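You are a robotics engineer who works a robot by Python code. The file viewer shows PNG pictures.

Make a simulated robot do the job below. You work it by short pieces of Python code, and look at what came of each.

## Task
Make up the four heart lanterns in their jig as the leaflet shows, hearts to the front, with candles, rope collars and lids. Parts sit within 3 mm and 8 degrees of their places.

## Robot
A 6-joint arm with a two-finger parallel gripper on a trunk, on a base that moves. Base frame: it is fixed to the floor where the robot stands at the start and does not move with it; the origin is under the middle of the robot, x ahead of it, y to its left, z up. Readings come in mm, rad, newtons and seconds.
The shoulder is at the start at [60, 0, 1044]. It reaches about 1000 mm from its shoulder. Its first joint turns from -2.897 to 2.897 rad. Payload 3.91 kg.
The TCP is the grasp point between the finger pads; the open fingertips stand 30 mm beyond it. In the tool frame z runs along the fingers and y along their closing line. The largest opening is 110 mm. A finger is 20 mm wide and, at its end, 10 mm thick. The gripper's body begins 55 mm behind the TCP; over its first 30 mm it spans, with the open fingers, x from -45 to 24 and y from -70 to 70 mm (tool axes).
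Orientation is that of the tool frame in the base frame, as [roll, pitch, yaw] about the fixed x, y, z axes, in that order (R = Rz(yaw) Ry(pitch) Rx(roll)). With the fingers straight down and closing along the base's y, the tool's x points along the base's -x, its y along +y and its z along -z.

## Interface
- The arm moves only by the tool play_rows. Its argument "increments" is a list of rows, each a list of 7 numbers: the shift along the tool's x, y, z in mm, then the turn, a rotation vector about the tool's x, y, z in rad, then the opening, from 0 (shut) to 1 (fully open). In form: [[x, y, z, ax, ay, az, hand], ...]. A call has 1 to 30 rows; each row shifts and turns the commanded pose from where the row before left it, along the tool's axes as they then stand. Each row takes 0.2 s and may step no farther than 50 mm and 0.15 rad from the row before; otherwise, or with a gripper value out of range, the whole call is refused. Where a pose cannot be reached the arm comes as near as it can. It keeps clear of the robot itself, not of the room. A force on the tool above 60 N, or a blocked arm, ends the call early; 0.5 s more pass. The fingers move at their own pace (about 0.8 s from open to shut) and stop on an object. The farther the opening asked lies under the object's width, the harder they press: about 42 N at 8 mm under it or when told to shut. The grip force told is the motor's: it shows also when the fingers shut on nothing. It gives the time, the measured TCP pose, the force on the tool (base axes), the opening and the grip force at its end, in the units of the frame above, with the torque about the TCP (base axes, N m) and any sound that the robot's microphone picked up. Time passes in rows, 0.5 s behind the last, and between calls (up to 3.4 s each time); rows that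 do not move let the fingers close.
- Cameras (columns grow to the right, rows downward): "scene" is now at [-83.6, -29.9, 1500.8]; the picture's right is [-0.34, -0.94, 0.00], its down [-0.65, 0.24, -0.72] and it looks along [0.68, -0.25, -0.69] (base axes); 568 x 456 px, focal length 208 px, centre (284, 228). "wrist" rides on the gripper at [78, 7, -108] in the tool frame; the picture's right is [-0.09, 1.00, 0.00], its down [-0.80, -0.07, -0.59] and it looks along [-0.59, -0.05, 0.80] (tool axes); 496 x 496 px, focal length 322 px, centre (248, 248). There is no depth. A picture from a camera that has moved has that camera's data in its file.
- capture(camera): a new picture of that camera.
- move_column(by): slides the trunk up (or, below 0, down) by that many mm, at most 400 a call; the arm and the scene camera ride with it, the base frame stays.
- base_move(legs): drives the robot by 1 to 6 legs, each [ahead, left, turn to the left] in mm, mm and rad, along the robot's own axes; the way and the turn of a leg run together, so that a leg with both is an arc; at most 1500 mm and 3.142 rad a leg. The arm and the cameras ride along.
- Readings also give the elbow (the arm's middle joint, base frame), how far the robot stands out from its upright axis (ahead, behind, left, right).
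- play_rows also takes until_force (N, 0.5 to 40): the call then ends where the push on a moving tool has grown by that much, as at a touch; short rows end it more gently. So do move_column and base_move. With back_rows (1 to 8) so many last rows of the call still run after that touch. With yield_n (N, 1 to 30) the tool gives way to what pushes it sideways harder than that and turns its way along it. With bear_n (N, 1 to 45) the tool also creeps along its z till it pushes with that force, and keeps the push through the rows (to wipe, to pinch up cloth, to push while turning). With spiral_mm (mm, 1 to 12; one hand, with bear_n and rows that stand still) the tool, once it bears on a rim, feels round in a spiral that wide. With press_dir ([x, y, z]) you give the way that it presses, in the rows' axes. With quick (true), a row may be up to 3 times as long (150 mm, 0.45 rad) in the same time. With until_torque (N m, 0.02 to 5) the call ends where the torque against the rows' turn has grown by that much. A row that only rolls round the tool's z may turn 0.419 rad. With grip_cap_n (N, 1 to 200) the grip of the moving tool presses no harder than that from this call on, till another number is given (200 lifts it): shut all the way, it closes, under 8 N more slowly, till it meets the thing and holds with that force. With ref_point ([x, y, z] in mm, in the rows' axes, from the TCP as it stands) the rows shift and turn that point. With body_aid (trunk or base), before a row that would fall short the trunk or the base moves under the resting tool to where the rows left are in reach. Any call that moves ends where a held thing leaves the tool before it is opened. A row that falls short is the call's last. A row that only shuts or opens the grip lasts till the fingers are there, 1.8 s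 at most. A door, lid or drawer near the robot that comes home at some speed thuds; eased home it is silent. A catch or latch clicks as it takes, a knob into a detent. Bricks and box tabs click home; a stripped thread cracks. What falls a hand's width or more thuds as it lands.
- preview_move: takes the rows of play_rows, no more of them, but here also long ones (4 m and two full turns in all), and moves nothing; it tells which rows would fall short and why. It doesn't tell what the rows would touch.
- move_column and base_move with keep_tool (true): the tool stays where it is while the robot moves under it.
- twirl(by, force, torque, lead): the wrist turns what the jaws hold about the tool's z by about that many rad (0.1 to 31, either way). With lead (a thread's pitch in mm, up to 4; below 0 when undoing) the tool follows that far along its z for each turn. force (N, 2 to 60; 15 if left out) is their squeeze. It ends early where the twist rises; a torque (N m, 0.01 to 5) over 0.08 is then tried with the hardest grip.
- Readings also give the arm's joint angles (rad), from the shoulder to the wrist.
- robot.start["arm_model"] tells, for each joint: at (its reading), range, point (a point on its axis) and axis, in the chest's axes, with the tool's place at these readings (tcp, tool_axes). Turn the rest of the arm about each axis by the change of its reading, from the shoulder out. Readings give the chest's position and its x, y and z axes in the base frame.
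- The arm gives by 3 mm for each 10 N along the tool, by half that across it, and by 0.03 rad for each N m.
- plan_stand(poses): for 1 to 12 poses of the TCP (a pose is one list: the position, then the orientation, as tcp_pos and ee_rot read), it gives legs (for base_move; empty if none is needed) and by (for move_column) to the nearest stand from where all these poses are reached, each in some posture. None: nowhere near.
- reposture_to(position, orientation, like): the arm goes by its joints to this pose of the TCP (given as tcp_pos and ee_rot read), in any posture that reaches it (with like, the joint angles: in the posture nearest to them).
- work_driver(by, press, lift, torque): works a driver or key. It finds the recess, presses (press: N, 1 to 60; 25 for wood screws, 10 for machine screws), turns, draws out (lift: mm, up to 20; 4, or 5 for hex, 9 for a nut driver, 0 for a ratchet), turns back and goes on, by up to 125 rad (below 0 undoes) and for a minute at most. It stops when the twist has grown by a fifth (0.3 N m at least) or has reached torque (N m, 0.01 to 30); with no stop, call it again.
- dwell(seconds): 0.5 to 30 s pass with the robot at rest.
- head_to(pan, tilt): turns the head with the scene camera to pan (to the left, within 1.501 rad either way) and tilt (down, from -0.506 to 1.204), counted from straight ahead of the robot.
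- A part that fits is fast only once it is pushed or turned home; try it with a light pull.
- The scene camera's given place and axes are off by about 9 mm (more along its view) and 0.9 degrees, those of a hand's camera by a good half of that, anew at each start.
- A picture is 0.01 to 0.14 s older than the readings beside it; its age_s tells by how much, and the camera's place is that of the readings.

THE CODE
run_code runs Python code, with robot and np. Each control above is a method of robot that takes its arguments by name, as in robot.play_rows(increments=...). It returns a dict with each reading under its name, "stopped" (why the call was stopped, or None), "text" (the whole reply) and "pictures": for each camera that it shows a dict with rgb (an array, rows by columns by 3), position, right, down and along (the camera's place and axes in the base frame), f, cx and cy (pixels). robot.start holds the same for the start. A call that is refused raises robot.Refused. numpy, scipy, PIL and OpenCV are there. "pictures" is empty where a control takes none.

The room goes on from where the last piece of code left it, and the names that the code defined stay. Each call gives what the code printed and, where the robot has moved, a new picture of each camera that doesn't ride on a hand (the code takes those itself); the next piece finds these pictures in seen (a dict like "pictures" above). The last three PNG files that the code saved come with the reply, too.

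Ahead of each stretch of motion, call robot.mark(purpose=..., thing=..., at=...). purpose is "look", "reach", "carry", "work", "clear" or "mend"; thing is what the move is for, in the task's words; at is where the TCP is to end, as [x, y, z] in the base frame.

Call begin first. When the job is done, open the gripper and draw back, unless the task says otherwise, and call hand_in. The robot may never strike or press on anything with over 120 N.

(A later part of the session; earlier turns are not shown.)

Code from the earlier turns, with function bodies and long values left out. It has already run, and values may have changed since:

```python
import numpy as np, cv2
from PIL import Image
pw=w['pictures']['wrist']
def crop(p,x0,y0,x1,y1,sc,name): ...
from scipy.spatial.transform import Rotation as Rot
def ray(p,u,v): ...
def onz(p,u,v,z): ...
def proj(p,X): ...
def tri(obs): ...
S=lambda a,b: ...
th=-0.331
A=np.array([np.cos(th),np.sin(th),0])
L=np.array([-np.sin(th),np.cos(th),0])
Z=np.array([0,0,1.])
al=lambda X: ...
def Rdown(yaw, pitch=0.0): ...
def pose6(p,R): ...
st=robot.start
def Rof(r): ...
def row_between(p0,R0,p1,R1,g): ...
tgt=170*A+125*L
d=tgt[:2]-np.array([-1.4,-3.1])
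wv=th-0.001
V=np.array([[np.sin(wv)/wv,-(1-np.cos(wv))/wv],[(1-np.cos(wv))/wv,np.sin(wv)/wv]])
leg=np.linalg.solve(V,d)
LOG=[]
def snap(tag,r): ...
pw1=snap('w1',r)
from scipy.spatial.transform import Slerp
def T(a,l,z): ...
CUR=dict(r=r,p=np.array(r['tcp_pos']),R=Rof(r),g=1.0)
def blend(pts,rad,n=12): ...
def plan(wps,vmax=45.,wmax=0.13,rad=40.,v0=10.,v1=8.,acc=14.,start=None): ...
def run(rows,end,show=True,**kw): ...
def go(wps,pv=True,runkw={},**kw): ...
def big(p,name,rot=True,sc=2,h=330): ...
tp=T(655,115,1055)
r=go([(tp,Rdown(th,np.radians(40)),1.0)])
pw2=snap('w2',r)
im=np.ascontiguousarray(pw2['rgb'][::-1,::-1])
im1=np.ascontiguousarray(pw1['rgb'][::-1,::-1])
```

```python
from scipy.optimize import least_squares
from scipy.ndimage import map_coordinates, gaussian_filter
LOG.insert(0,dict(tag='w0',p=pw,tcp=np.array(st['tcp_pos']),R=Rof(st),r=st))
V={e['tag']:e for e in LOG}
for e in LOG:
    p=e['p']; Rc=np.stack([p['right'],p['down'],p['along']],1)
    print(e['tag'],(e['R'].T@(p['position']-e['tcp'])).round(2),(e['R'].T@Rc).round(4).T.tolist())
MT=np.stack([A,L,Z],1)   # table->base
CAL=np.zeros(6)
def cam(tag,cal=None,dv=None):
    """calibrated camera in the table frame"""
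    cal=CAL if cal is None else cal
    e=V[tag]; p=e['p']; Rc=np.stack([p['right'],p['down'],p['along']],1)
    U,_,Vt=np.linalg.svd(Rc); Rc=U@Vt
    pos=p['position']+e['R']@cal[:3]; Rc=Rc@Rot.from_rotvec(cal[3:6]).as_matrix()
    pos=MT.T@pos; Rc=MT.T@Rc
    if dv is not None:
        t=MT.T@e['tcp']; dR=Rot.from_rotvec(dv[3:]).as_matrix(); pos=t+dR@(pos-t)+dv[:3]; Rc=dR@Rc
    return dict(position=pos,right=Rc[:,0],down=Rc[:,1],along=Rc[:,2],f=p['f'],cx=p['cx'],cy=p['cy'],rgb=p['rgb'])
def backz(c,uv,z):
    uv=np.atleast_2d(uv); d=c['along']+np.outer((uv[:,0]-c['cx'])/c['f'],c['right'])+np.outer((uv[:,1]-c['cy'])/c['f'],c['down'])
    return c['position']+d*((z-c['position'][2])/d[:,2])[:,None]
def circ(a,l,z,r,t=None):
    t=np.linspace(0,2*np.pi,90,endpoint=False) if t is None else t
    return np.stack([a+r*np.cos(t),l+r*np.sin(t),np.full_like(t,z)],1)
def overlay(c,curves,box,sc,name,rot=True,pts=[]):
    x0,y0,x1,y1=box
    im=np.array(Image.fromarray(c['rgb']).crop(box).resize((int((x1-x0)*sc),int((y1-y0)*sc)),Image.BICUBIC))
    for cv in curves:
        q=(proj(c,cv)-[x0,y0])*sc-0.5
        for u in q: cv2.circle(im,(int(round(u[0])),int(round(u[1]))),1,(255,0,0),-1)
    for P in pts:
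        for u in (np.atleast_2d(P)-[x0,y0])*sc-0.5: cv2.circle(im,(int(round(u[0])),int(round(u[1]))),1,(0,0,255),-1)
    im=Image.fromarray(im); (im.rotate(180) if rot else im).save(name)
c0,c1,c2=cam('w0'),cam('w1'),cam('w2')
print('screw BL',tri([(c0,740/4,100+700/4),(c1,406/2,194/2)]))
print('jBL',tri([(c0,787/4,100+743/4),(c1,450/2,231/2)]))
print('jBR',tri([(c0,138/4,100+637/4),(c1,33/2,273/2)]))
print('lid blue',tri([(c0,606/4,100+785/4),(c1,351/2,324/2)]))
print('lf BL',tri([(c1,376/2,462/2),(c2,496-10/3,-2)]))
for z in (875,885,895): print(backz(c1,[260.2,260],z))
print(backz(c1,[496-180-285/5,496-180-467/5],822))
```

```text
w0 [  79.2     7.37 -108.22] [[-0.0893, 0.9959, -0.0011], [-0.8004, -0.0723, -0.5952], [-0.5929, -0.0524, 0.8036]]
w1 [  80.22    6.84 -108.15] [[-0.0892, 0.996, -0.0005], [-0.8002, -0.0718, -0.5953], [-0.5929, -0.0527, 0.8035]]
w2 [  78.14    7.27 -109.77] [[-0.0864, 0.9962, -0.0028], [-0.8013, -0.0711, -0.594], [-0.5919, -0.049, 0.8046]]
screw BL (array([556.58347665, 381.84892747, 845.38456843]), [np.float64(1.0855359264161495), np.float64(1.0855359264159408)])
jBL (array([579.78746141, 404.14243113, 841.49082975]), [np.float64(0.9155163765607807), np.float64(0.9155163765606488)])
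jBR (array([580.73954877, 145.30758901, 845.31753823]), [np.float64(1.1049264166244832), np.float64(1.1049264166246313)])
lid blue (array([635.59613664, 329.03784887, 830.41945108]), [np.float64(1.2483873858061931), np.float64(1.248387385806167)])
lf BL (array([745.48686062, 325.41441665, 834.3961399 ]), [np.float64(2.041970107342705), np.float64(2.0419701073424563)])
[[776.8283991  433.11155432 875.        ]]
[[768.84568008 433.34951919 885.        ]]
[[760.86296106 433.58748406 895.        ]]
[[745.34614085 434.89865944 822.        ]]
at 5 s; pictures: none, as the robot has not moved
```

```python
for i in range(2):
    p=robot.capture(camera='wrist')['pictures']['wrist']
    print(p['position'],p['along'],p['right'],p['age_s'])
print(pw2['position'],pw2['along'],pw2['right'])
print('cmd', CUR['p']+CUR['R']@[78,7,-108])
a=cv2.cvtColor(p['rgb'],cv2.COLOR_RGB2GRAY).astype(np.float32)[:170,100:400]; b=cv2.cvtColor(pw2['rgb'],cv2.COLOR_RGB2GRAY).astype(np.float32)[:170,100:400]
print(cv2.phaseCorrelate(a,b))
crop(p,0,160,496,340,3,'a.png')
```

```text
[ 534.3  -54.5 1088.4] [ 0.9007 -0.3643 -0.2369] [0.3871 0.9203 0.0564] 0.038
[ 534.3  -54.5 1088.4] [ 0.9007 -0.3643 -0.2369] [0.3871 0.9203 0.0564] 0.038
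[ 534.3  -54.5 1088.4] [ 0.9007 -0.3643 -0.2369] [0.3871 0.9203 0.0564]
cmd [ 536.93306093  -55.51052112 1087.5953663 ]
((0.006951659663343435, -0.008523164893929902), 0.9880470867156983)
at 5 s; pictures: a.png
```

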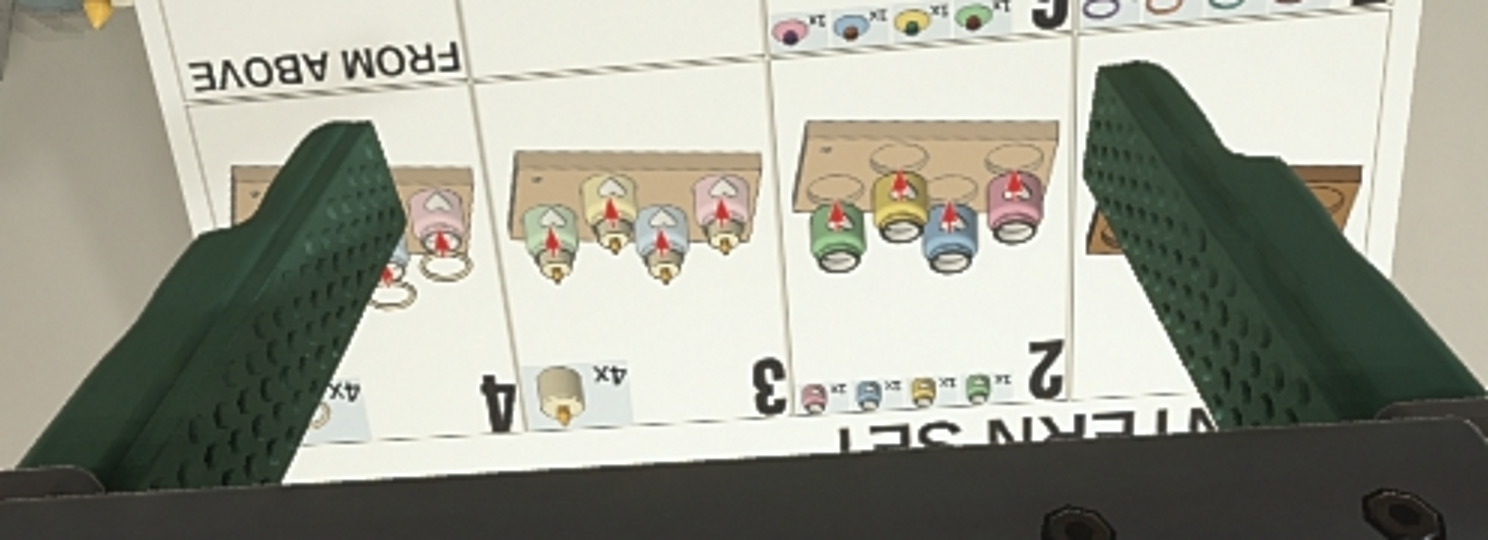

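```python
Rn=np.array([[-0.0883,0.996,-0.0015],[-0.8006,-0.0717,-0.5948],[-0.5926,-0.0514,0.8039]]).T
U,_,Vt=np.linalg.svd(Rn); Rn=U@Vt
ctool=dict(position=np.array([78.5,7,-108.5]),right=Rn[:,0],down=Rn[:,1],along=Rn[:,2],f=321.7,cx=248,cy=248,rgb=p['rgb'])
for X in [(10,-55,30),(-10,-55,30),(10,55,30),(-10,55,30),(0,0,0),(0,0,30)]: print(X,proj(ctool,X).round(1))
crop(p,90,185,150,255,12,'a.png'); crop(p,345,170,415,240,12,'b.png')
```

```text
(10, -55, 30) [132.  200.1]
(-10, -55, 30) [143.7 234.4]
(10, 55, 30) [363.5 181.3]
(-10, 55, 30) [358.5 218.1]
(0, 0, 0) [247.5 245.2]
(0, 0, 30) [247.5 209.3]
at 5 s; pictures: a.png, b.png
```

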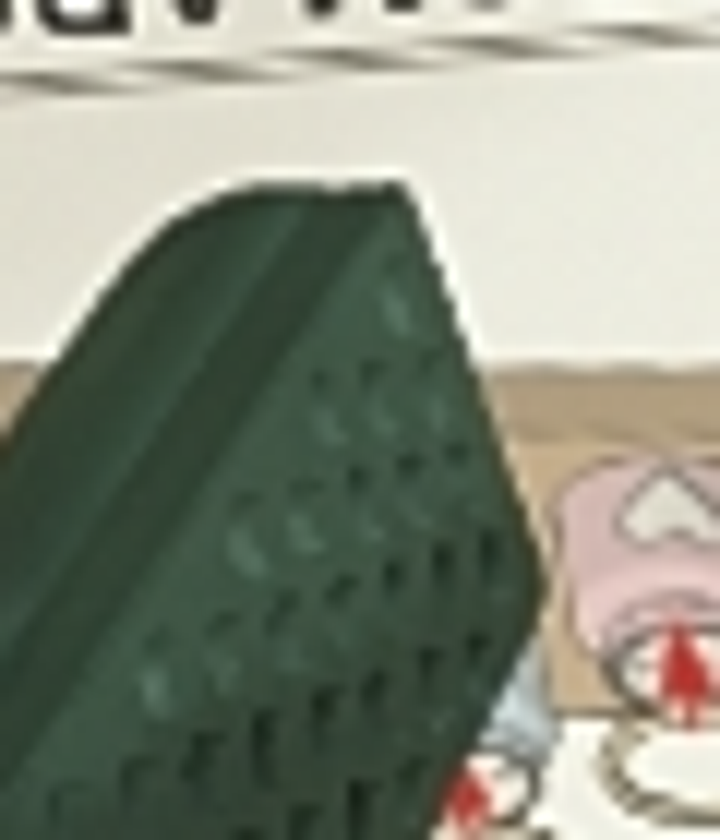

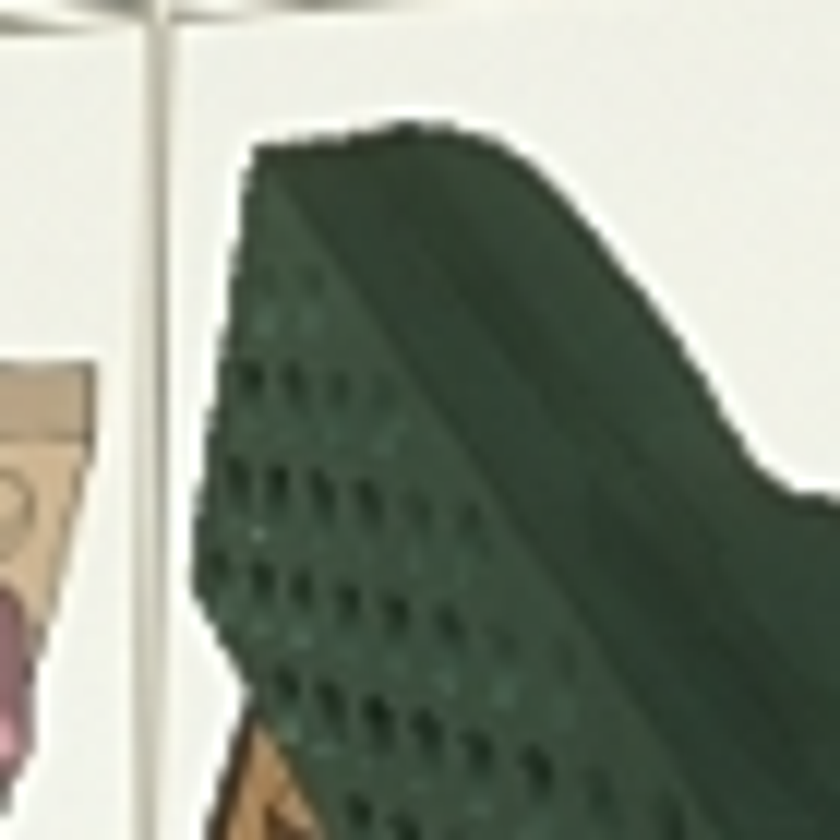

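```python
FING=[((10,-55,30),(123.75,200.3)),((-10,-55,30),(135.4,234.3)),((10,55,30),(366.1,182.2)),((-10,55,30),(360.8,219.2))]
def snap(tag,r=None):
    r=CUR['r'] if r is None else r
    p=robot.capture(camera='wrist')['pictures']['wrist']
    e=dict(tag=tag,p=p,tcp=np.array(r['tcp_pos']),R=Rof(r),r=r,cp=CUR['p'].copy(),cR=CUR['R'].copy())
    LOG.append(e); V[tag]=e
    return p
V['w2']['cp']=CUR['p'].copy(); V['w2']['cR']=CUR['R'].copy()
D=lambda deg,pitch=0.:Rdown(th+np.radians(deg),np.radians(pitch))
robot.mark(purpose='reach',thing='green jar',at=list(map(float,T(770,434,880))))
r=go([(T(660,290,1010),D(15,12),1.0),(T(705,385,965),D(42),1.0)],rad=60)
print(r['text'])
p=snap('g1'); big(p,'a.png',sc=3)
```

```text
n 11 t 8.0 tcp(al) [703.3 383.6 967. ] err [-1.7 -1.4  2. ] [-0.0035 -0.0036 -0.0035] F [-0.7, 0.5, -0.5] open 110.0 gf 0.0 stop None []
t: 8.0
tcp_pos: [789.8, 134.2, 967.0]
ee_rot: [-3.137, 0.002, -2.743]
contact_force: [-0.7, 0.5, -0.5]
ft_torque: [0.02, -0.05, 0.02]
opening: 110.0
gripper_force: 0.0
joint angles: [-0.62, 0.723, 0.0, 1.388, -0.003, 1.03, -0.112]
elbow: [500.8, 114.3, 1401.7]
joints allow a turn about the tool's z of: [3.142, -2.793]
trunk travel left (down, up): [-459.0, 81.0]
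robot x, y, heading: [205.3, 66.4, -0.336]
stands out: [586.0, 280.0, 365.0, 280.0]
chest position: [206.7, 67.5, 1044.4]
chest axes: [[0.9455, -0.3256, -0.0011], [0.3256, 0.9455, -0.001], [0.0013, 0.0006, 1.0]]
head pan, tilt: [-0.349, 0.766]
at 8 s; pictures: scene, a.png
```

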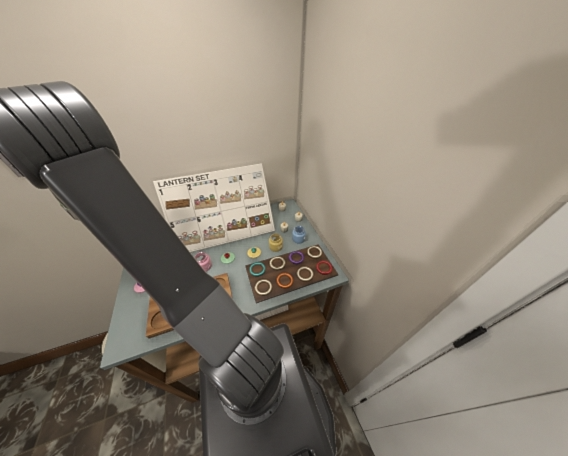

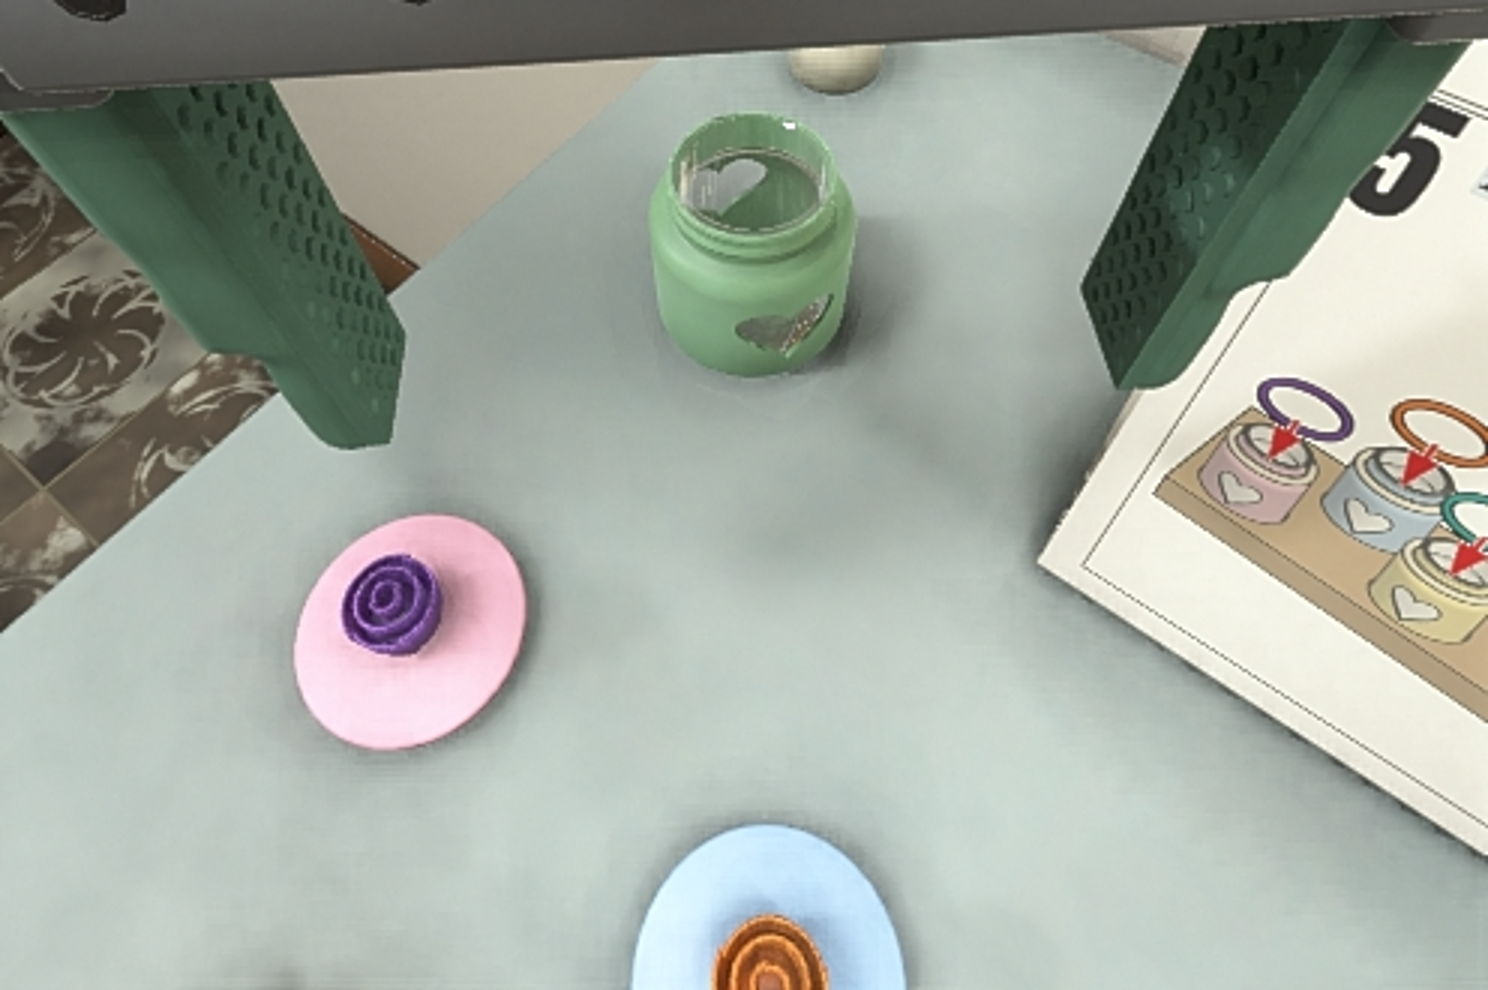

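```python
R3=lambda x,y:(496-x/3,330-y/3)   # from the 3x turned picture to raw pixels
# finger / body mask for the open hand
def tool_cam(cal):
    return dict(position=np.array([78.5,7,-108.5])+cal[:3],**dict(zip(('right','down','along'),(Rn@Rot.from_rotvec(cal[3:6]).as_matrix()).T)),f=321.7,cx=248,cy=248)
PAR={}
def setp(**k): PAR.update(k)
def ev(x,P): return P[x] if isinstance(x,str) else (x(P) if callable(x) else x)
PTS=[]   # (tag,(a,l,z names),uv,sigma)
CIR={}   # (tag,name)->(spec,uv)
LIN={}
def addpt(name,obs,z=None,sig=0.6):
    X=tri([(cam(t),*uv) for t,uv in obs])[0] if len(obs)>1 else backz(cam(obs[0][0]),obs[0][1],PAR[z])[0]
    PAR.setdefault(name+'_a',X[0]);PAR.setdefault(name+'_l',X[1])
    if z is None: PAR.setdefault(name+'_z',X[2]); z=name+'_z'
    for t,uv in obs: PTS.append((t,(name+'_a',name+'_l',z),np.array(uv),sig))
def edges(c,X,w=2.5,thr=4.,mask=None,pol=None,rgb=None):
    """X: dense ordered 3D curve; returns sub-pixel edge points along normals"""
    q=proj(c,X); tq=np.gradient(q,axis=0); tq/=np.linalg.norm(tq,axis=1)[:,None]; n=np.stack([tq[:,1],-tq[:,0]],1)
    img=(c['rgb'] if rgb is None else rgb).astype(float); s=np.arange(-w-1,w+1.01,0.125); out=[]
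    for qi,ni,ti in zip(q,n,tq):
        if not(3<qi[0]<493 and 3<qi[1]<493): continue
        if mask is not None and mask(qi): continue
        prof=0
        for o in (-0.7,0,0.7):
            pp=qi+o*ti+s[:,None]*ni-0.5
            prof=prof+np.stack([map_coordinates(img[...,k],[pp[:,1],pp[:,0]],order=1,mode='nearest') for k in range(3)],1)/3
        d=prof[8:]-prof[:-8]; sm=s[4:-4]
        g=np.linalg.norm(d,axis=1) if pol is None else np.maximum(d@np.array(pol,float),0)
        g=gaussian_filter(g,2.); k=np.argmax(g)
        if g[k]<thr or k<2 or k>len(g)-3: continue
        lo=k
        while lo>0 and g[lo-1]>0.6*g[k] and k-lo<8: lo-=1
        hi=k
        while hi<len(g)-1 and g[hi+1]>0.6*g[k] and hi-k<8: hi+=1
        ww=g[lo:hi+1]-0.6*g[k]+1e-6
        out.append(qi+ni*(ww@sm[lo:hi+1]/ww.sum()))
    return np.array(out)
_pl=np.array([[0,318],[0,310],[62,236],[82,230],[104,198],[127,196],[139,234],[108,325]],np.float32)
_pr=np.array([[402,305],[357,220],[363,178],[386,177],[412,208],[430,209],[496,292],[496,305]],np.float32)
def mopen(q):
    q=(float(q[0]),float(q[1]))
    return q[1]>323-q[0]*0.057 or cv2.pointPolygonTest(_pl,q,True)>-2 or cv2.pointPolygonTest(_pr,q,True)>-2
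DV={}
def camv(tag): return cam(tag,CAL,DV.get(tag))
def addcir(tag,name,spec,arc=(0,360),w=2.5,thr=5,mask=mopen,pol=None,n=None):
    c=camv(tag); a,l,z,r=[ev(x,PAR) for x in spec]
    dist=np.linalg.norm(c['position']-[a,l,z]); n=n or max(12,int(np.radians(arc[1]-arc[0])*r*322/dist/1.5))
    # arc angles count from the side that faces the camera
    b=np.arctan2(c['position'][1]-l,c['position'][0]-a)
    uv=edges(c,circ(a,l,z,r,b+np.radians(np.linspace(arc[0],arc[1],n))),w,thr,mask,pol)
    if len(uv)>3: CIR[(tag,name)]=(spec,uv)
    return len(uv)
def cres(c,spec,uv,P):
    a,l,z,r=[ev(x,P) for x in spec]
    X=backz(c,uv,z); t=np.arctan2(X[:,1]-l,X[:,0]-a)
    q=proj(c,circ(a,l,z,r,t)); q2=proj(c,circ(a,l,z,r,t+0.01))-q; q2/=np.linalg.norm(q2,axis=1)[:,None]
    d=uv-q; return d[:,0]*q2[:,1]-d[:,1]*q2[:,0]
PRI={}
def solve(free=None,tags=None,fitcal=True,verbose=True,sp=0.8,sr=0.002):
    global CAL
    tags=tags or sorted({t for t,*_ in PTS}|{t for t,_ in CIR})
    names=list(PAR) if free is None else free
    x0=np.r_[CAL,np.concatenate([DV.get(t,np.zeros(6)) for t in tags]),[PAR[k] for k in names]]
    def f(x,info=False):
        cal=x[:6] if fitcal else CAL; P=dict(PAR); P.update(zip(names,x[6+6*len(tags):]))
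        cs={t:cam(t,cal,x[6+6*i:12+6*i]) for i,t in enumerate(tags)}
        res=[x[:3]/5.,x[3:6]/0.009] if fitcal else [x[:6]-CAL]; inf={}
        for i,t in enumerate(tags): res+=[x[6+6*i:9+6*i]/sp,x[9+6*i:12+6*i]/sr]
        ct=tool_cam(cal)
        for X,uv in FING: res.append((proj(ct,X)-uv)/1.0)
        for t,sp_,uv,sg in PTS:
            if t in cs: e=proj(cs[t],[ev(k,P) for k in sp_])-uv; res.append(e/sg); inf[(t,sp_[0])]=e.round(2).tolist()
        for (t,n),(spec,uv) in CIR.items():
            if t in cs:
                e=cres(cs[t],spec,uv,P); inf[(t,n)]=(len(e),round(float(np.sqrt(np.mean(e**2))),2))
                e=np.sign(e)*np.sqrt(2*0.25*np.log1p(e**2/(2*0.25)))
                res.append(e/0.3/np.sqrt(max(1,len(e)/10)))
        for k,(m,s_) in PRI.items(): res.append([(ev(k,P)-m)/s_])
        res.append((x[6+6*len(tags):]-x0[6+6*len(tags):])/100.)
        return inf if info else np.concatenate(res)
    sol=least_squares(f,x0,x_scale=np.r_[[1,1,1,.003,.003,.003]*(1+len(tags)),np.ones(len(names))],max_nfev=30)
    x=sol.x; 
    if fitcal: CAL=x[:6].copy()
    for i,t in enumerate(tags): DV[t]=x[6+6*i:12+6*i].copy()
    PAR.update(zip(names,map(float,x[6+6*len(tags):])))
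    sd=np.sqrt(np.diag(np.linalg.pinv(sol.jac.T@sol.jac)))
    if verbose:
        print('CAL',CAL.round(4),'sd',sd[:6].round(4),'cost',round(sol.cost,1))
        for t in tags: print(t,DV[t][:3].round(1),DV[t][3:].round(4),end='; ')
        print(); print(', '.join(f'{k}={PAR[k]:.1f}±{s_:.1f}' for k,s_ in zip(names,sd[6+6*len(tags):])))
        if verbose>1: print(f(x,True))
setp(zj=844.,zt=825.)
addpt('scBL',[('w0',(740/4,100+700/4)),('w1',(203,97))])
addpt('jBL',[('w0',(787/4,100+743/4)),('w1',(225,115.5))],z='zj')
addpt('jBR',[('w0',(138/4,100+637/4)),('w1',(16.5,136.5))],z='zj')
addpt('lfc',[('w1',(496-180-640/5,496-180-424/5)),('g1',R3(1038,562))])
addpt('lfi',[('w1',(496-180-668/5,496-180-403/5)),('g1',R3(1084,566)),('w2',R3(46,981))])
addpt('rosep',[('w1',(496-180-286/5,496-180-755/5)),('g1',R3(385,600))])
addpt('roseb',[('w1',(496-180-714/5,496-180-735/5)),('g1',R3(768,985)),('w0',(597/4,100+817/4))])
addpt('hP',[('w1',(496-180-731/5,496-180-282/5)),('g1',R3(1240,494)),('w2',R3(123,818))],sig=0.8)
addpt('hY',[('w1',(496-180-857/5,496-180-277/5)),('g1',R3(1414,609)),('w2',R3(258,817))],sig=0.8)
solve(verbose=2)
```

```text
CAL [-2.0555e+00 -6.1210e-01  6.3805e+00 -6.8000e-03  1.1600e-02 -4.6000e-03] sd [0.6265 0.6653 0.5881 0.0037 0.0035 0.0031] cost 7.4
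g1 [-0.2 -0.5 -0. ] [-0.0005  0.0002 -0.0001]; w0 [ 0.1 -0.4  0. ] [-0.0004 -0.0003 -0.0011]; w1 [0.4 0.8 0.3] [ 0.001  -0.0012  0.001 ]; w2 [-0.4  0.1 -0.3] [-0.0002  0.0007  0.0005]; 
zj=836.7±2.7, zt=825.0±100.0, scBL_a=562.7±1.3, scBL_l=386.7±1.1, scBL_z=839.5±3.0, jBL_a=585.5±1.4, jBL_l=409.3±1.1, jBR_a=590.1±1.5, jBR_l=149.4±2.0, lfc_a=753.8±2.3, lfc_l=331.2±1.1, lfc_z=825.7±4.6, lfi_a=758.2±1.5, lfi_l=321.8±1.1, lfi_z=829.3±2.1, rosep_a=647.1±1.0, rosep_l=445.6±1.2, rosep_z=844.9±2.1, roseb_a=644.4±1.0, roseb_l=334.9±0.9, roseb_z=842.9±2.1, hP_a=777.1±1.6, hP_l=304.1±1.0, hP_z=864.4±2.0, hY_a=776.9±1.6, hY_l=265.4±1.1, hY_z=861.0±1.8
{('w0', 'scBL_a'): [-0.19, 0.0], ('w1', 'scBL_a'): [0.13, -0.04], ('w0', 'jBL_a'): [-0.33, 0.18], ('w1', 'jBL_a'): [0.2, -0.14], ('w0', 'jBR_a'): [0.21, -0.24], ('w1', 'jBR_a'): [-0.13, 0.18], ('w1', 'lfc_a'): [0.26, 0.28], ('g1', 'lfc_a'): [-0.01, -0.18], ('w1', 'lfi_a'): [0.09, 0.19], ('g1', 'lfi_a'): [0.02, -0.08], ('w2', 'lfi_a'): [-0.01, -0.01], ('w1', 'rosep_a'): [-0.03, -0.03], ('g1', 'rosep_a'): [0.0, 0.02], ('w1', 'roseb_a'): [0.17, -0.14], ('g1', 'roseb_a'): [-0.04, -0.01], ('w0', 'roseb_a'): [-0.14, 0.11], ('w1', 'hP_a'): [-0.19, 0.56], ('g1', 'hP_a'): [0.06, 0.01], ('w2', 'hP_a'): [0.02, -0.24], ('w1', 'hY_a'): [0.05, -0.34], ('g1', 'hY_a'): [-0.17, 0.16], ('w2', 'hY_a'): [0.06, -0.09]}
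at 8 s; pictures: none, as the robot has not moved
```

```python
def fitc(tag,uvs,z):
    X=backz(camv(tag),np.array(uvs),z); M=np.c_[2*X[:,:2],np.ones(len(X))]; s=np.linalg.lstsq(M,(X[:,:2]**2).sum(1),rcond=None)[0]
    return s[0],s[1],np.sqrt(s[2]+s[0]**2+s[1]**2)
H=lambda L_:[(x/2,y/2) for x,y in L_]
zj=PAR['zj']
ini=dict(hBL=fitc('w1',H([(212,160),(255,114),(319,180),(275,229)]),zj),hBR=fitc('w1',H([(8,175),(45,140),(118,215),(90,249)]),zj),
 hFR=fitc('w1',H([(54,35),(176,80),(135,125),(80,95)]),zj),hFL=fitc('w1',H([(285,20),(403,40),(355,101),(310,80)]),zj))
print(ini)
for z in (820,825,830):
    print(z,fitc('w1',H([(475,316),(517,276),(558,316),(517,356)]),z),fitc('g1',[R3(*x) for x in [(294,660),(430,514),(527,600),(390,750)]],z))
for z in (870,878,886):
    print(z,fitc('w1',[(316-x/5,316-y/5) for x,y in [(201,280),(279,221),(356,278),(280,341)]],z),fitc('g1',[R3(*x) for x in [(669,175),(750,113),(836,172),(752,238)]],z))
crop(np.ascontiguousarray(V['g1']['p']['rgb'][::-1,::-1]),200,190,300,300,10,'a.png')
crop(np.ascontiguousarray(V['g1']['p']['rgb'][::-1,::-1]),90,330,190,425,10,'b.png')
```

```text
{'hBL': (np.float64(546.8880900444387), np.float64(308.88658216524385), np.float64(29.578570412324936)), 'hBR': (np.float64(549.5904492565464), np.float64(189.3545397512906), np.float64(29.27388631310098)), 'hFR': (np.float64(487.8695257907125), np.float64(247.6894566378572), np.float64(29.529883353194972)), 'hFL': (np.float64(486.01799040366564), np.float64(367.43518196310504), np.float64(29.478821042845357))}
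820 (np.float64(648.6620541459885), np.float64(445.6326208352828), np.float64(27.890314263043987)) (np.float64(647.7898768714986), np.float64(447.52578525233173), np.float64(28.35849734206823))
825 (np.float64(646.6947519387912), np.float64(445.5878331166336), np.float64(27.557205330023073)) (np.float64(647.7138156477699), np.float64(445.34636926868484), np.float64(27.78801701041425))
830 (np.float64(644.7274497315927), np.float64(445.54304539799114), np.float64(27.224096396988)) (np.float64(647.6377544240345), np.float64(443.1669532850476), np.float64(27.21753667877797))
870 (np.float64(783.7110350840742), np.float64(439.21514800505656), np.float64(22.815786436472514)) (np.float64(782.9744090799885), np.float64(443.94142599168555), np.float64(22.65659935307816))
878 (np.float64(777.2056376846098), np.float64(439.273037387589), np.float64(22.32064753549564)) (np.float64(777.3751740103269), np.float64(439.72064639771025), np.float64(21.743713760245203))
886 (np.float64(770.7002402851421), np.float64(439.33092677011473), np.float64(21.82550863453177)) (np.float64(771.7759389406572), np.float64(435.4998668037405), np.float64(20.83082816740552))
at 8 s; pictures: a.png, b.png
```

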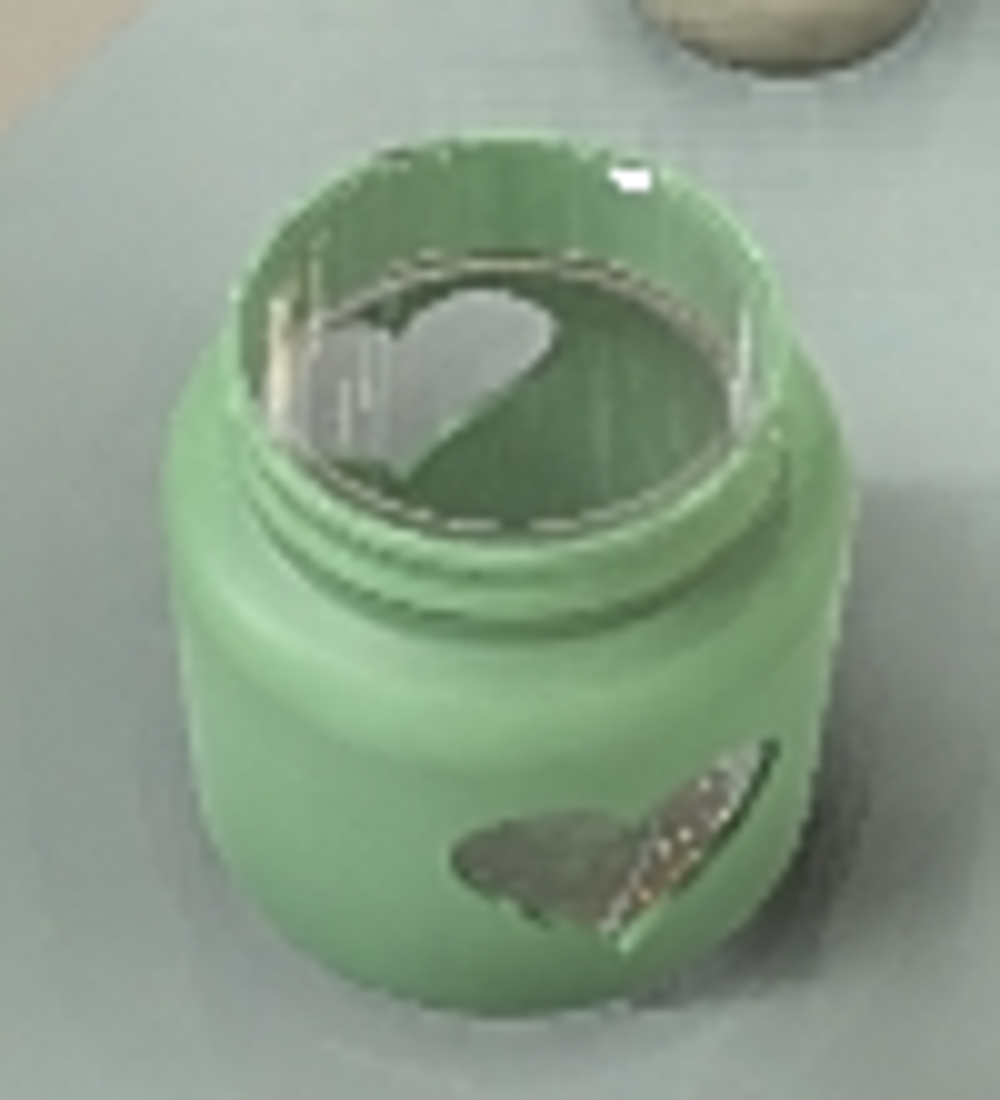

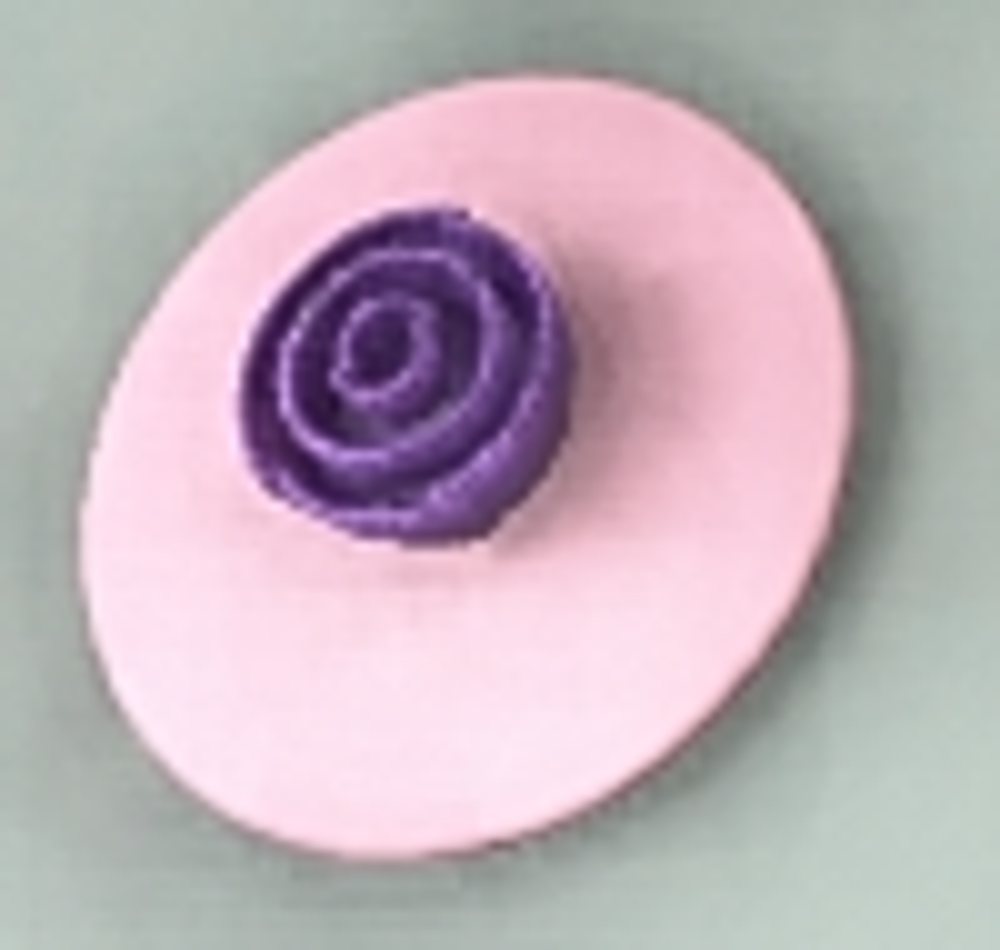

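```python
for k,v in ini.items(): PAR[k+'_a'],PAR[k+'_l']=v[0],v[1]
setp(rh=29.5,zl=825.,rl=27.6,lp_a=647.2,lp_l=445.5,zr=878.,rn=22.,jg_a=777.3,jg_l=439.5,rj=27.5,zt=818.)
b=fitc('w1',H([(310,320),(350,285),(393,326),(355,364)]),825); setp(lb_a=b[0],lb_l=b[1])
b=fitc('w1',H([(46,370),(70,349),(128,398),(103,420)]),825); setp(lg_a=b[0],lg_l=b[1])
def sp(n,z,r): return (n+'_a',n+'_l',z,r)
def add_all():
    for n in ('hBL','hBR','hFR','hFL'): print(n,addcir('w1',n,sp(n,'zj','rh'),w=1.2,thr=6),addcir('w0',n,sp(n,'zj','rh'),w=1.0,thr=6),end=' ')
    for n in ('lp','lb','lg'): print(n,addcir('w1',n,sp(n,'zl','rl'),w=1.5),end=' ')
    for n in ('lp','lb'): print(n,addcir('g1',n,sp(n,'zl','rl'),w=2),addcir('w0',n,sp(n,'zl','rl'),w=1.5,arc=(-120,120)),end=' ')
    for t in ('w1','g1'):
        print(addcir(t,'jgrim',sp('jg','zr','rn'),arc=(115,245),w=1.5), addcir(t,'jgbot',sp('jg','zt','rj'),arc=(-75,75),w=2.5),end=' ')
    print()
PRI['rj']=(27.5,0.7)
add_all(); solve(verbose=False); add_all(); solve(verbose=2)
def ov(tag,box,sc,name,extra=[]):
    c=camv(tag)
    overlay(c,[circ(*[ev(x,PAR) for x in s_]) for (t,n),(s_,uv) in CIR.items() if t==tag]+extra,box,sc,name,pts=[uv for (t,n),(s_,uv) in CIR.items() if t==tag])
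ov('w1',(0,0,310,320),4,'a.png'); ov('g1',(150,0,420,330),4,'b.png'); ov('w0',(0,160,250,330),5,'c.png')
```

```text
hBL 92 39 hBR 83 28 hFR 61 24 hFL 61 68 lp 83 lb 81 lg 66 lp 140 34 lb 74 40 23 28 41 47 
hBL 93 43 hBR 81 31 hFR 69 29 hFL 61 74 lp 83 lb 81 lg 65 lp 139 34 lb 75 40 22 29 37 49 
CAL [-1.9473e+00 -3.6660e-01  6.4146e+00 -7.6000e-03  1.0300e-02 -4.7000e-03] sd [0.4922 0.433  0.56   0.0025 0.0021 0.0022] cost 53.7
g1 [-0.2 -0.8 -0. ] [-0.0006  0.0005  0.0005]; w0 [ 0.1 -0.5 -0.5] [-0.0003 -0.0003 -0.0009]; w1 [0.4 1.  0.7] [ 0.0004 -0.0015  0.0002]; w2 [-0.4  0.3 -0.2] [0.0001 0.0007 0.0006]; 
zj=838.1±1.1, zt=822.6±1.5, scBL_a=563.1±1.2, scBL_l=386.4±0.9, scBL_z=839.1±2.3, jBL_a=585.2±1.0, jBL_l=409.0±0.9, jBR_a=589.6±1.2, jBR_l=149.6±1.1, lfc_a=752.9±2.1, lfc_l=330.9±0.9, lfc_z=827.8±4.0, lfi_a=758.0±1.4, lfi_l=321.5±0.8, lfi_z=830.1±1.9, rosep_a=647.2±0.9, rosep_l=445.1±1.0, rosep_z=845.4±1.8, roseb_a=644.4±0.9, roseb_l=334.6±0.7, roseb_z=843.2±1.7, hP_a=776.9±1.5, hP_l=303.8±0.8, hP_z=865.1±1.8, hY_a=776.6±1.5, hY_l=265.2±0.8, hY_z=861.7±1.7, hBL_a=547.6±0.8, hBL_l=308.5±0.7, hBR_a=550.0±0.9, hBR_l=188.6±0.9, hFR_a=488.9±0.8, hFR_l=247.4±0.8, hFL_a=486.7±0.8, hFL_l=367.3±0.6, rh=29.8±0.1, zl=824.5±1.2, rl=27.5±0.1, lp_a=647.7±0.9, lp_l=445.4±0.7, zr=879.9±1.4, rn=21.0±0.4, jg_a=776.0±1.1, jg_l=438.5±0.9, rj=28.3±0.2, lb_a=644.6±0.9, lb_l=334.3±0.7, lg_a=672.9±1.2, lg_l=137.9±1.1
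{('w0', 'scBL_a'): [-0.19, 0.0], ('w1', 'scBL_a'): [0.13, -0.04], ('w0', 'jBL_a'): [-0.34, 0.65], ('w1', 'jBL_a'): [0.13, -0.36], ('w0', 'jBR_a'): [0.08, 0.11], ('w1', 'jBR_a'): [-0.09, -0.03], ('w1', 'lfc_a'): [0.19, 0.2], ('g1', 'lfc_a'): [-0.01, -0.13], ('w1', 'lfi_a'): [0.17, -0.03], ('g1', 'lfi_a'): [-0.09, -0.04], ('w2', 'lfi_a'): [0.03, 0.0], ('w1', 'rosep_a'): [-0.19, -0.2], ('g1', 'rosep_a'): [0.01, 0.14], ('w1', 'roseb_a'): [0.21, -0.32], ('g1', 'roseb_a'): [-0.08, 0.01], ('w0', 'roseb_a'): [-0.17, 0.24], ('w1', 'hP_a'): [-0.07, 0.27], ('g1', 'hP_a'): [-0.07, 0.07], ('w2', 'hP_a'): [0.06, -0.24], ('w1', 'hY_a'): [0.25, -0.63], ('g1', 'hY_a'): [-0.29, 0.19], ('w2', 'hY_a'): [0.09, -0.07], ('w1', 'hBL'): (93, 0.19), ('w0', 'hBL'): (43, 0.18), ('w1', 'hBR'): (81, 0.21), ('w0', 'hBR'): (31, 0.15), ('w1', 'hFR'): (69, 0.14), ('w0', 'hFR'): (29, 0.35), ('w1', 'hFL'): (61, 0.16), ('w0', 'hFL'): (74, 0.31), ('w1', 'lp'): (83, 0.12), ('w1', 'lb'): (81, 0.12), ('w1', 'lg'): (65, 0.39), ('g1', 'lp'): (139, 0.11), ('w0', 'lp'): (34, 0.12), ('g1', 'lb'): (75, 0.09), ('w0', 'lb'): (40, 0.14), ('w1', 'jgrim'): (22, 0.34), ('w1', 'jgbot'): (29, 0.5), ('g1', 'jgrim'): (37, 0.38), ('g1', 'jgbot'): (49, 0.47)}
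at 8 s; pictures: a.png, b.png, c.png
```

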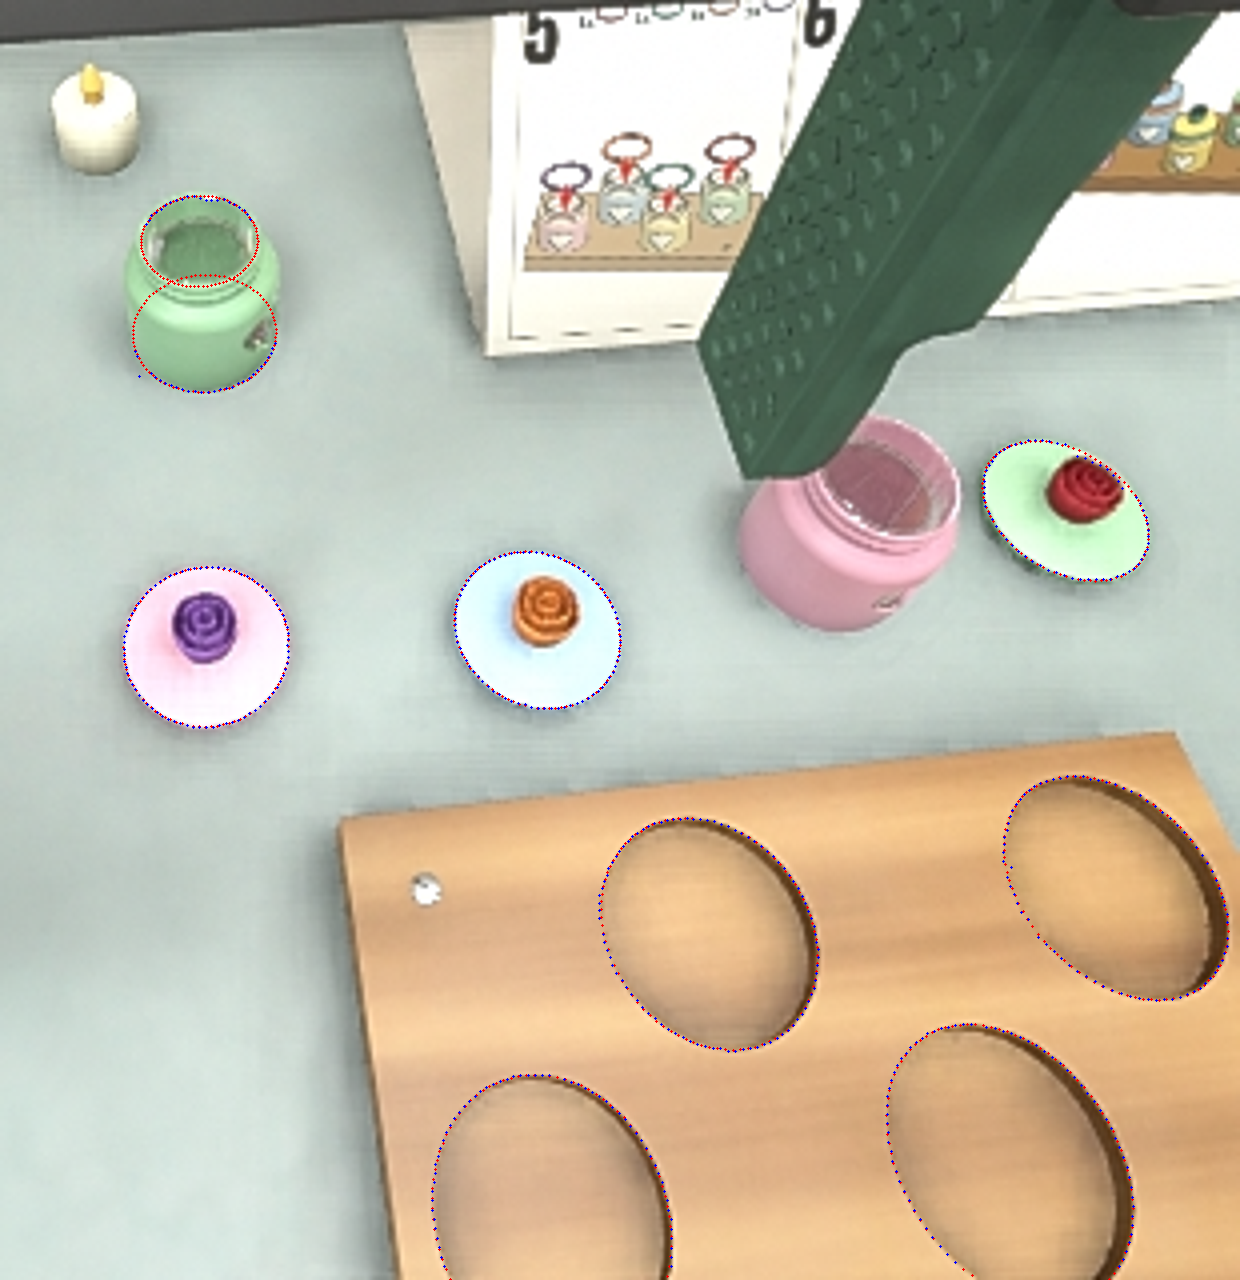

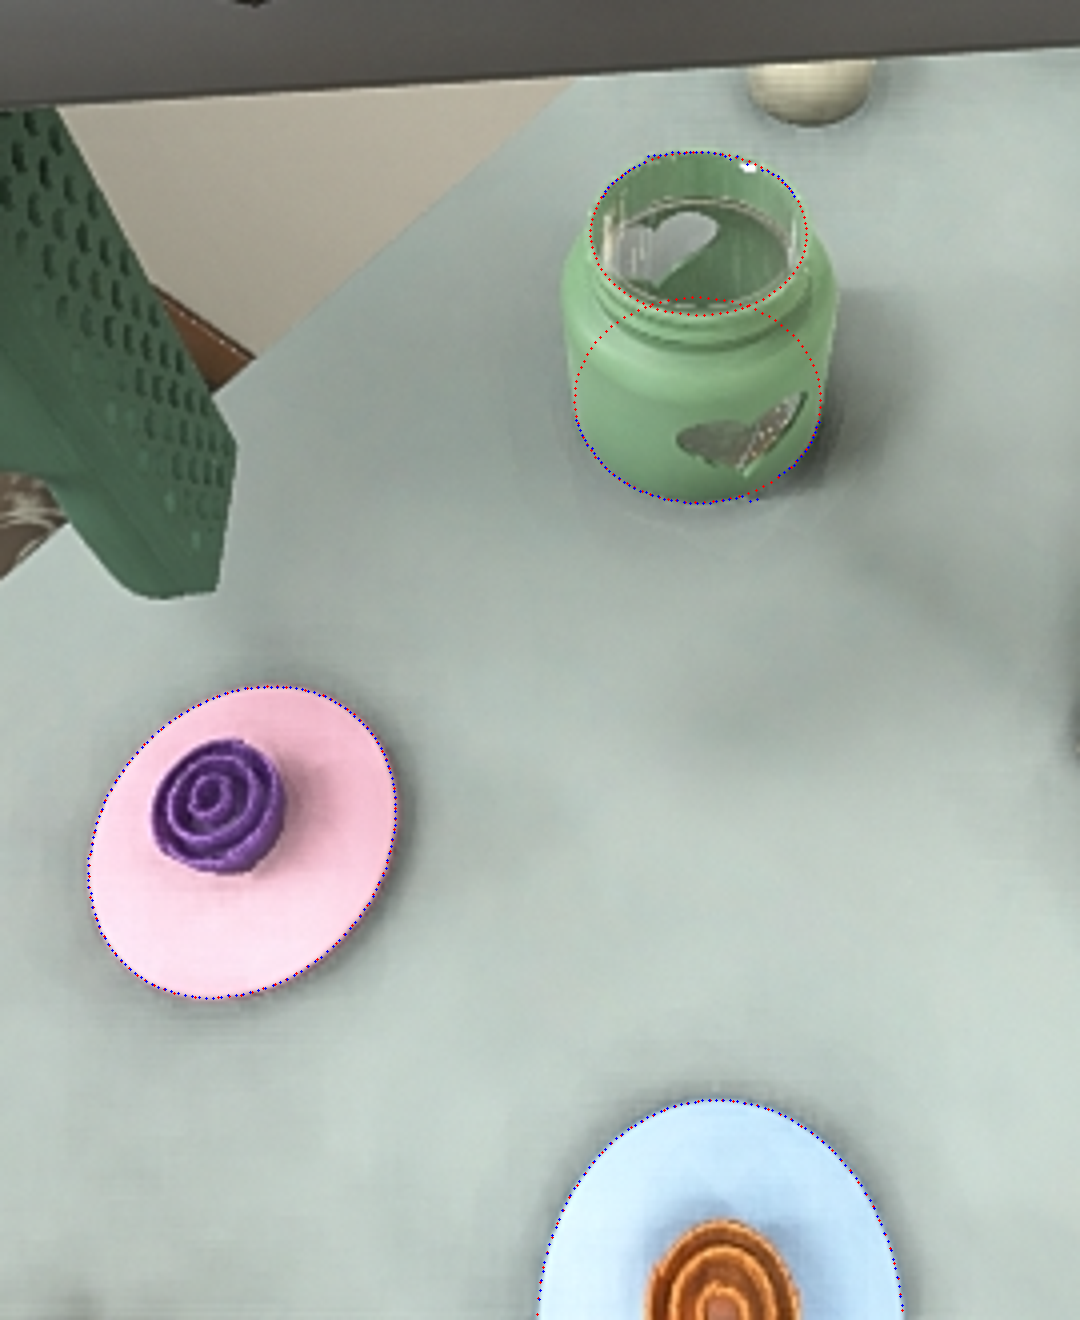

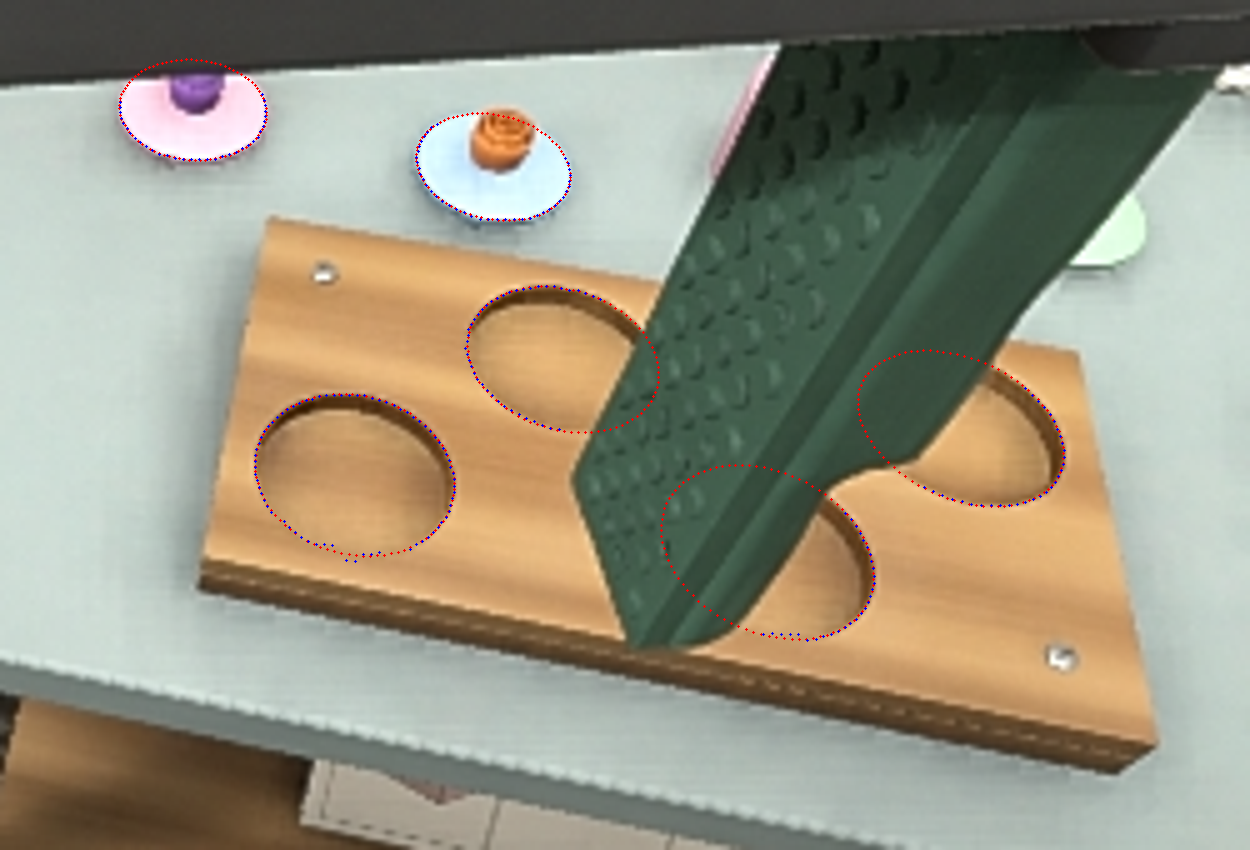

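```python
def oncyl(c,uv,a,l,r,far=False):
    o,d=ray(c,*uv); oc=o[:2]-[a,l]; aa=d[:2]@d[:2]; b=oc@d[:2]; cc=oc@oc-r*r
    t=(-b+(1 if far else -1)*np.sqrt(b*b-aa*cc))/aa; X=o+t*d
    ang=np.degrees(np.arctan2(-(X[1]-l),-(X[0]-a)))
    if far: ang=(ang+360)%360-180
    return round(ang,1),round(X[2],1)
def unwrap(c,a,l,r,z0,z1,name,ang0=-90,ang1=90,far=False,sc=6):
    an=np.arange(ang0,ang1,1/sc); zz=np.arange(z1,z0,-0.489/sc)
    t=np.radians(an)+(0 if far else np.pi)
    X=np.stack(np.broadcast_arrays(a+r*np.cos(t)[None],l+r*np.sin(t)[None],zz[:,None]),-1)
    q=(proj(c,X)-0.5).astype(np.float32)
    im=cv2.remap(c['rgb'],q[...,0],q[...,1],cv2.INTER_CUBIC)
    for g in range(int(np.ceil(ang0/10))*10,int(ang1),10):
        x=int((g-ang0)*sc); cv2.line(im,(x,0),(x,18),(255,0,0),1); cv2.line(im,(x,im.shape[0]-18),(x,im.shape[0]),(255,0,0),1); cv2.putText(im,str(g),(x-10,32),0,0.45,(255,0,0),1)
    if name: Image.fromarray(im).save(name)
    return im
c=camv('g1'); C10=lambda x,y:(496-200-x/10,496-190-y/10)
a_,l_=PAR['jg_a'],PAR['jg_l']
print(oncyl(c,C10(645,828),a_,l_,28),oncyl(c,C10(618,948),a_,l_,28),oncyl(c,C10(398,335),a_,l_,27,True),oncyl(c,C10(400,480),a_,l_,27,True))
unwrap(c,a_,l_,28,815,870,'a.png',-20,130); unwrap(camv('w1'),a_,l_,28,815,870,'b.png',-20,130)
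```

```text
(np.float64(60.9), np.float64(848.9)) (np.float64(57.3), np.float64(830.9)) (np.float64(58.2), np.float64(851.0)) (np.float64(58.9), np.float64(830.3))
at 8 s; pictures: a.png, b.png
```

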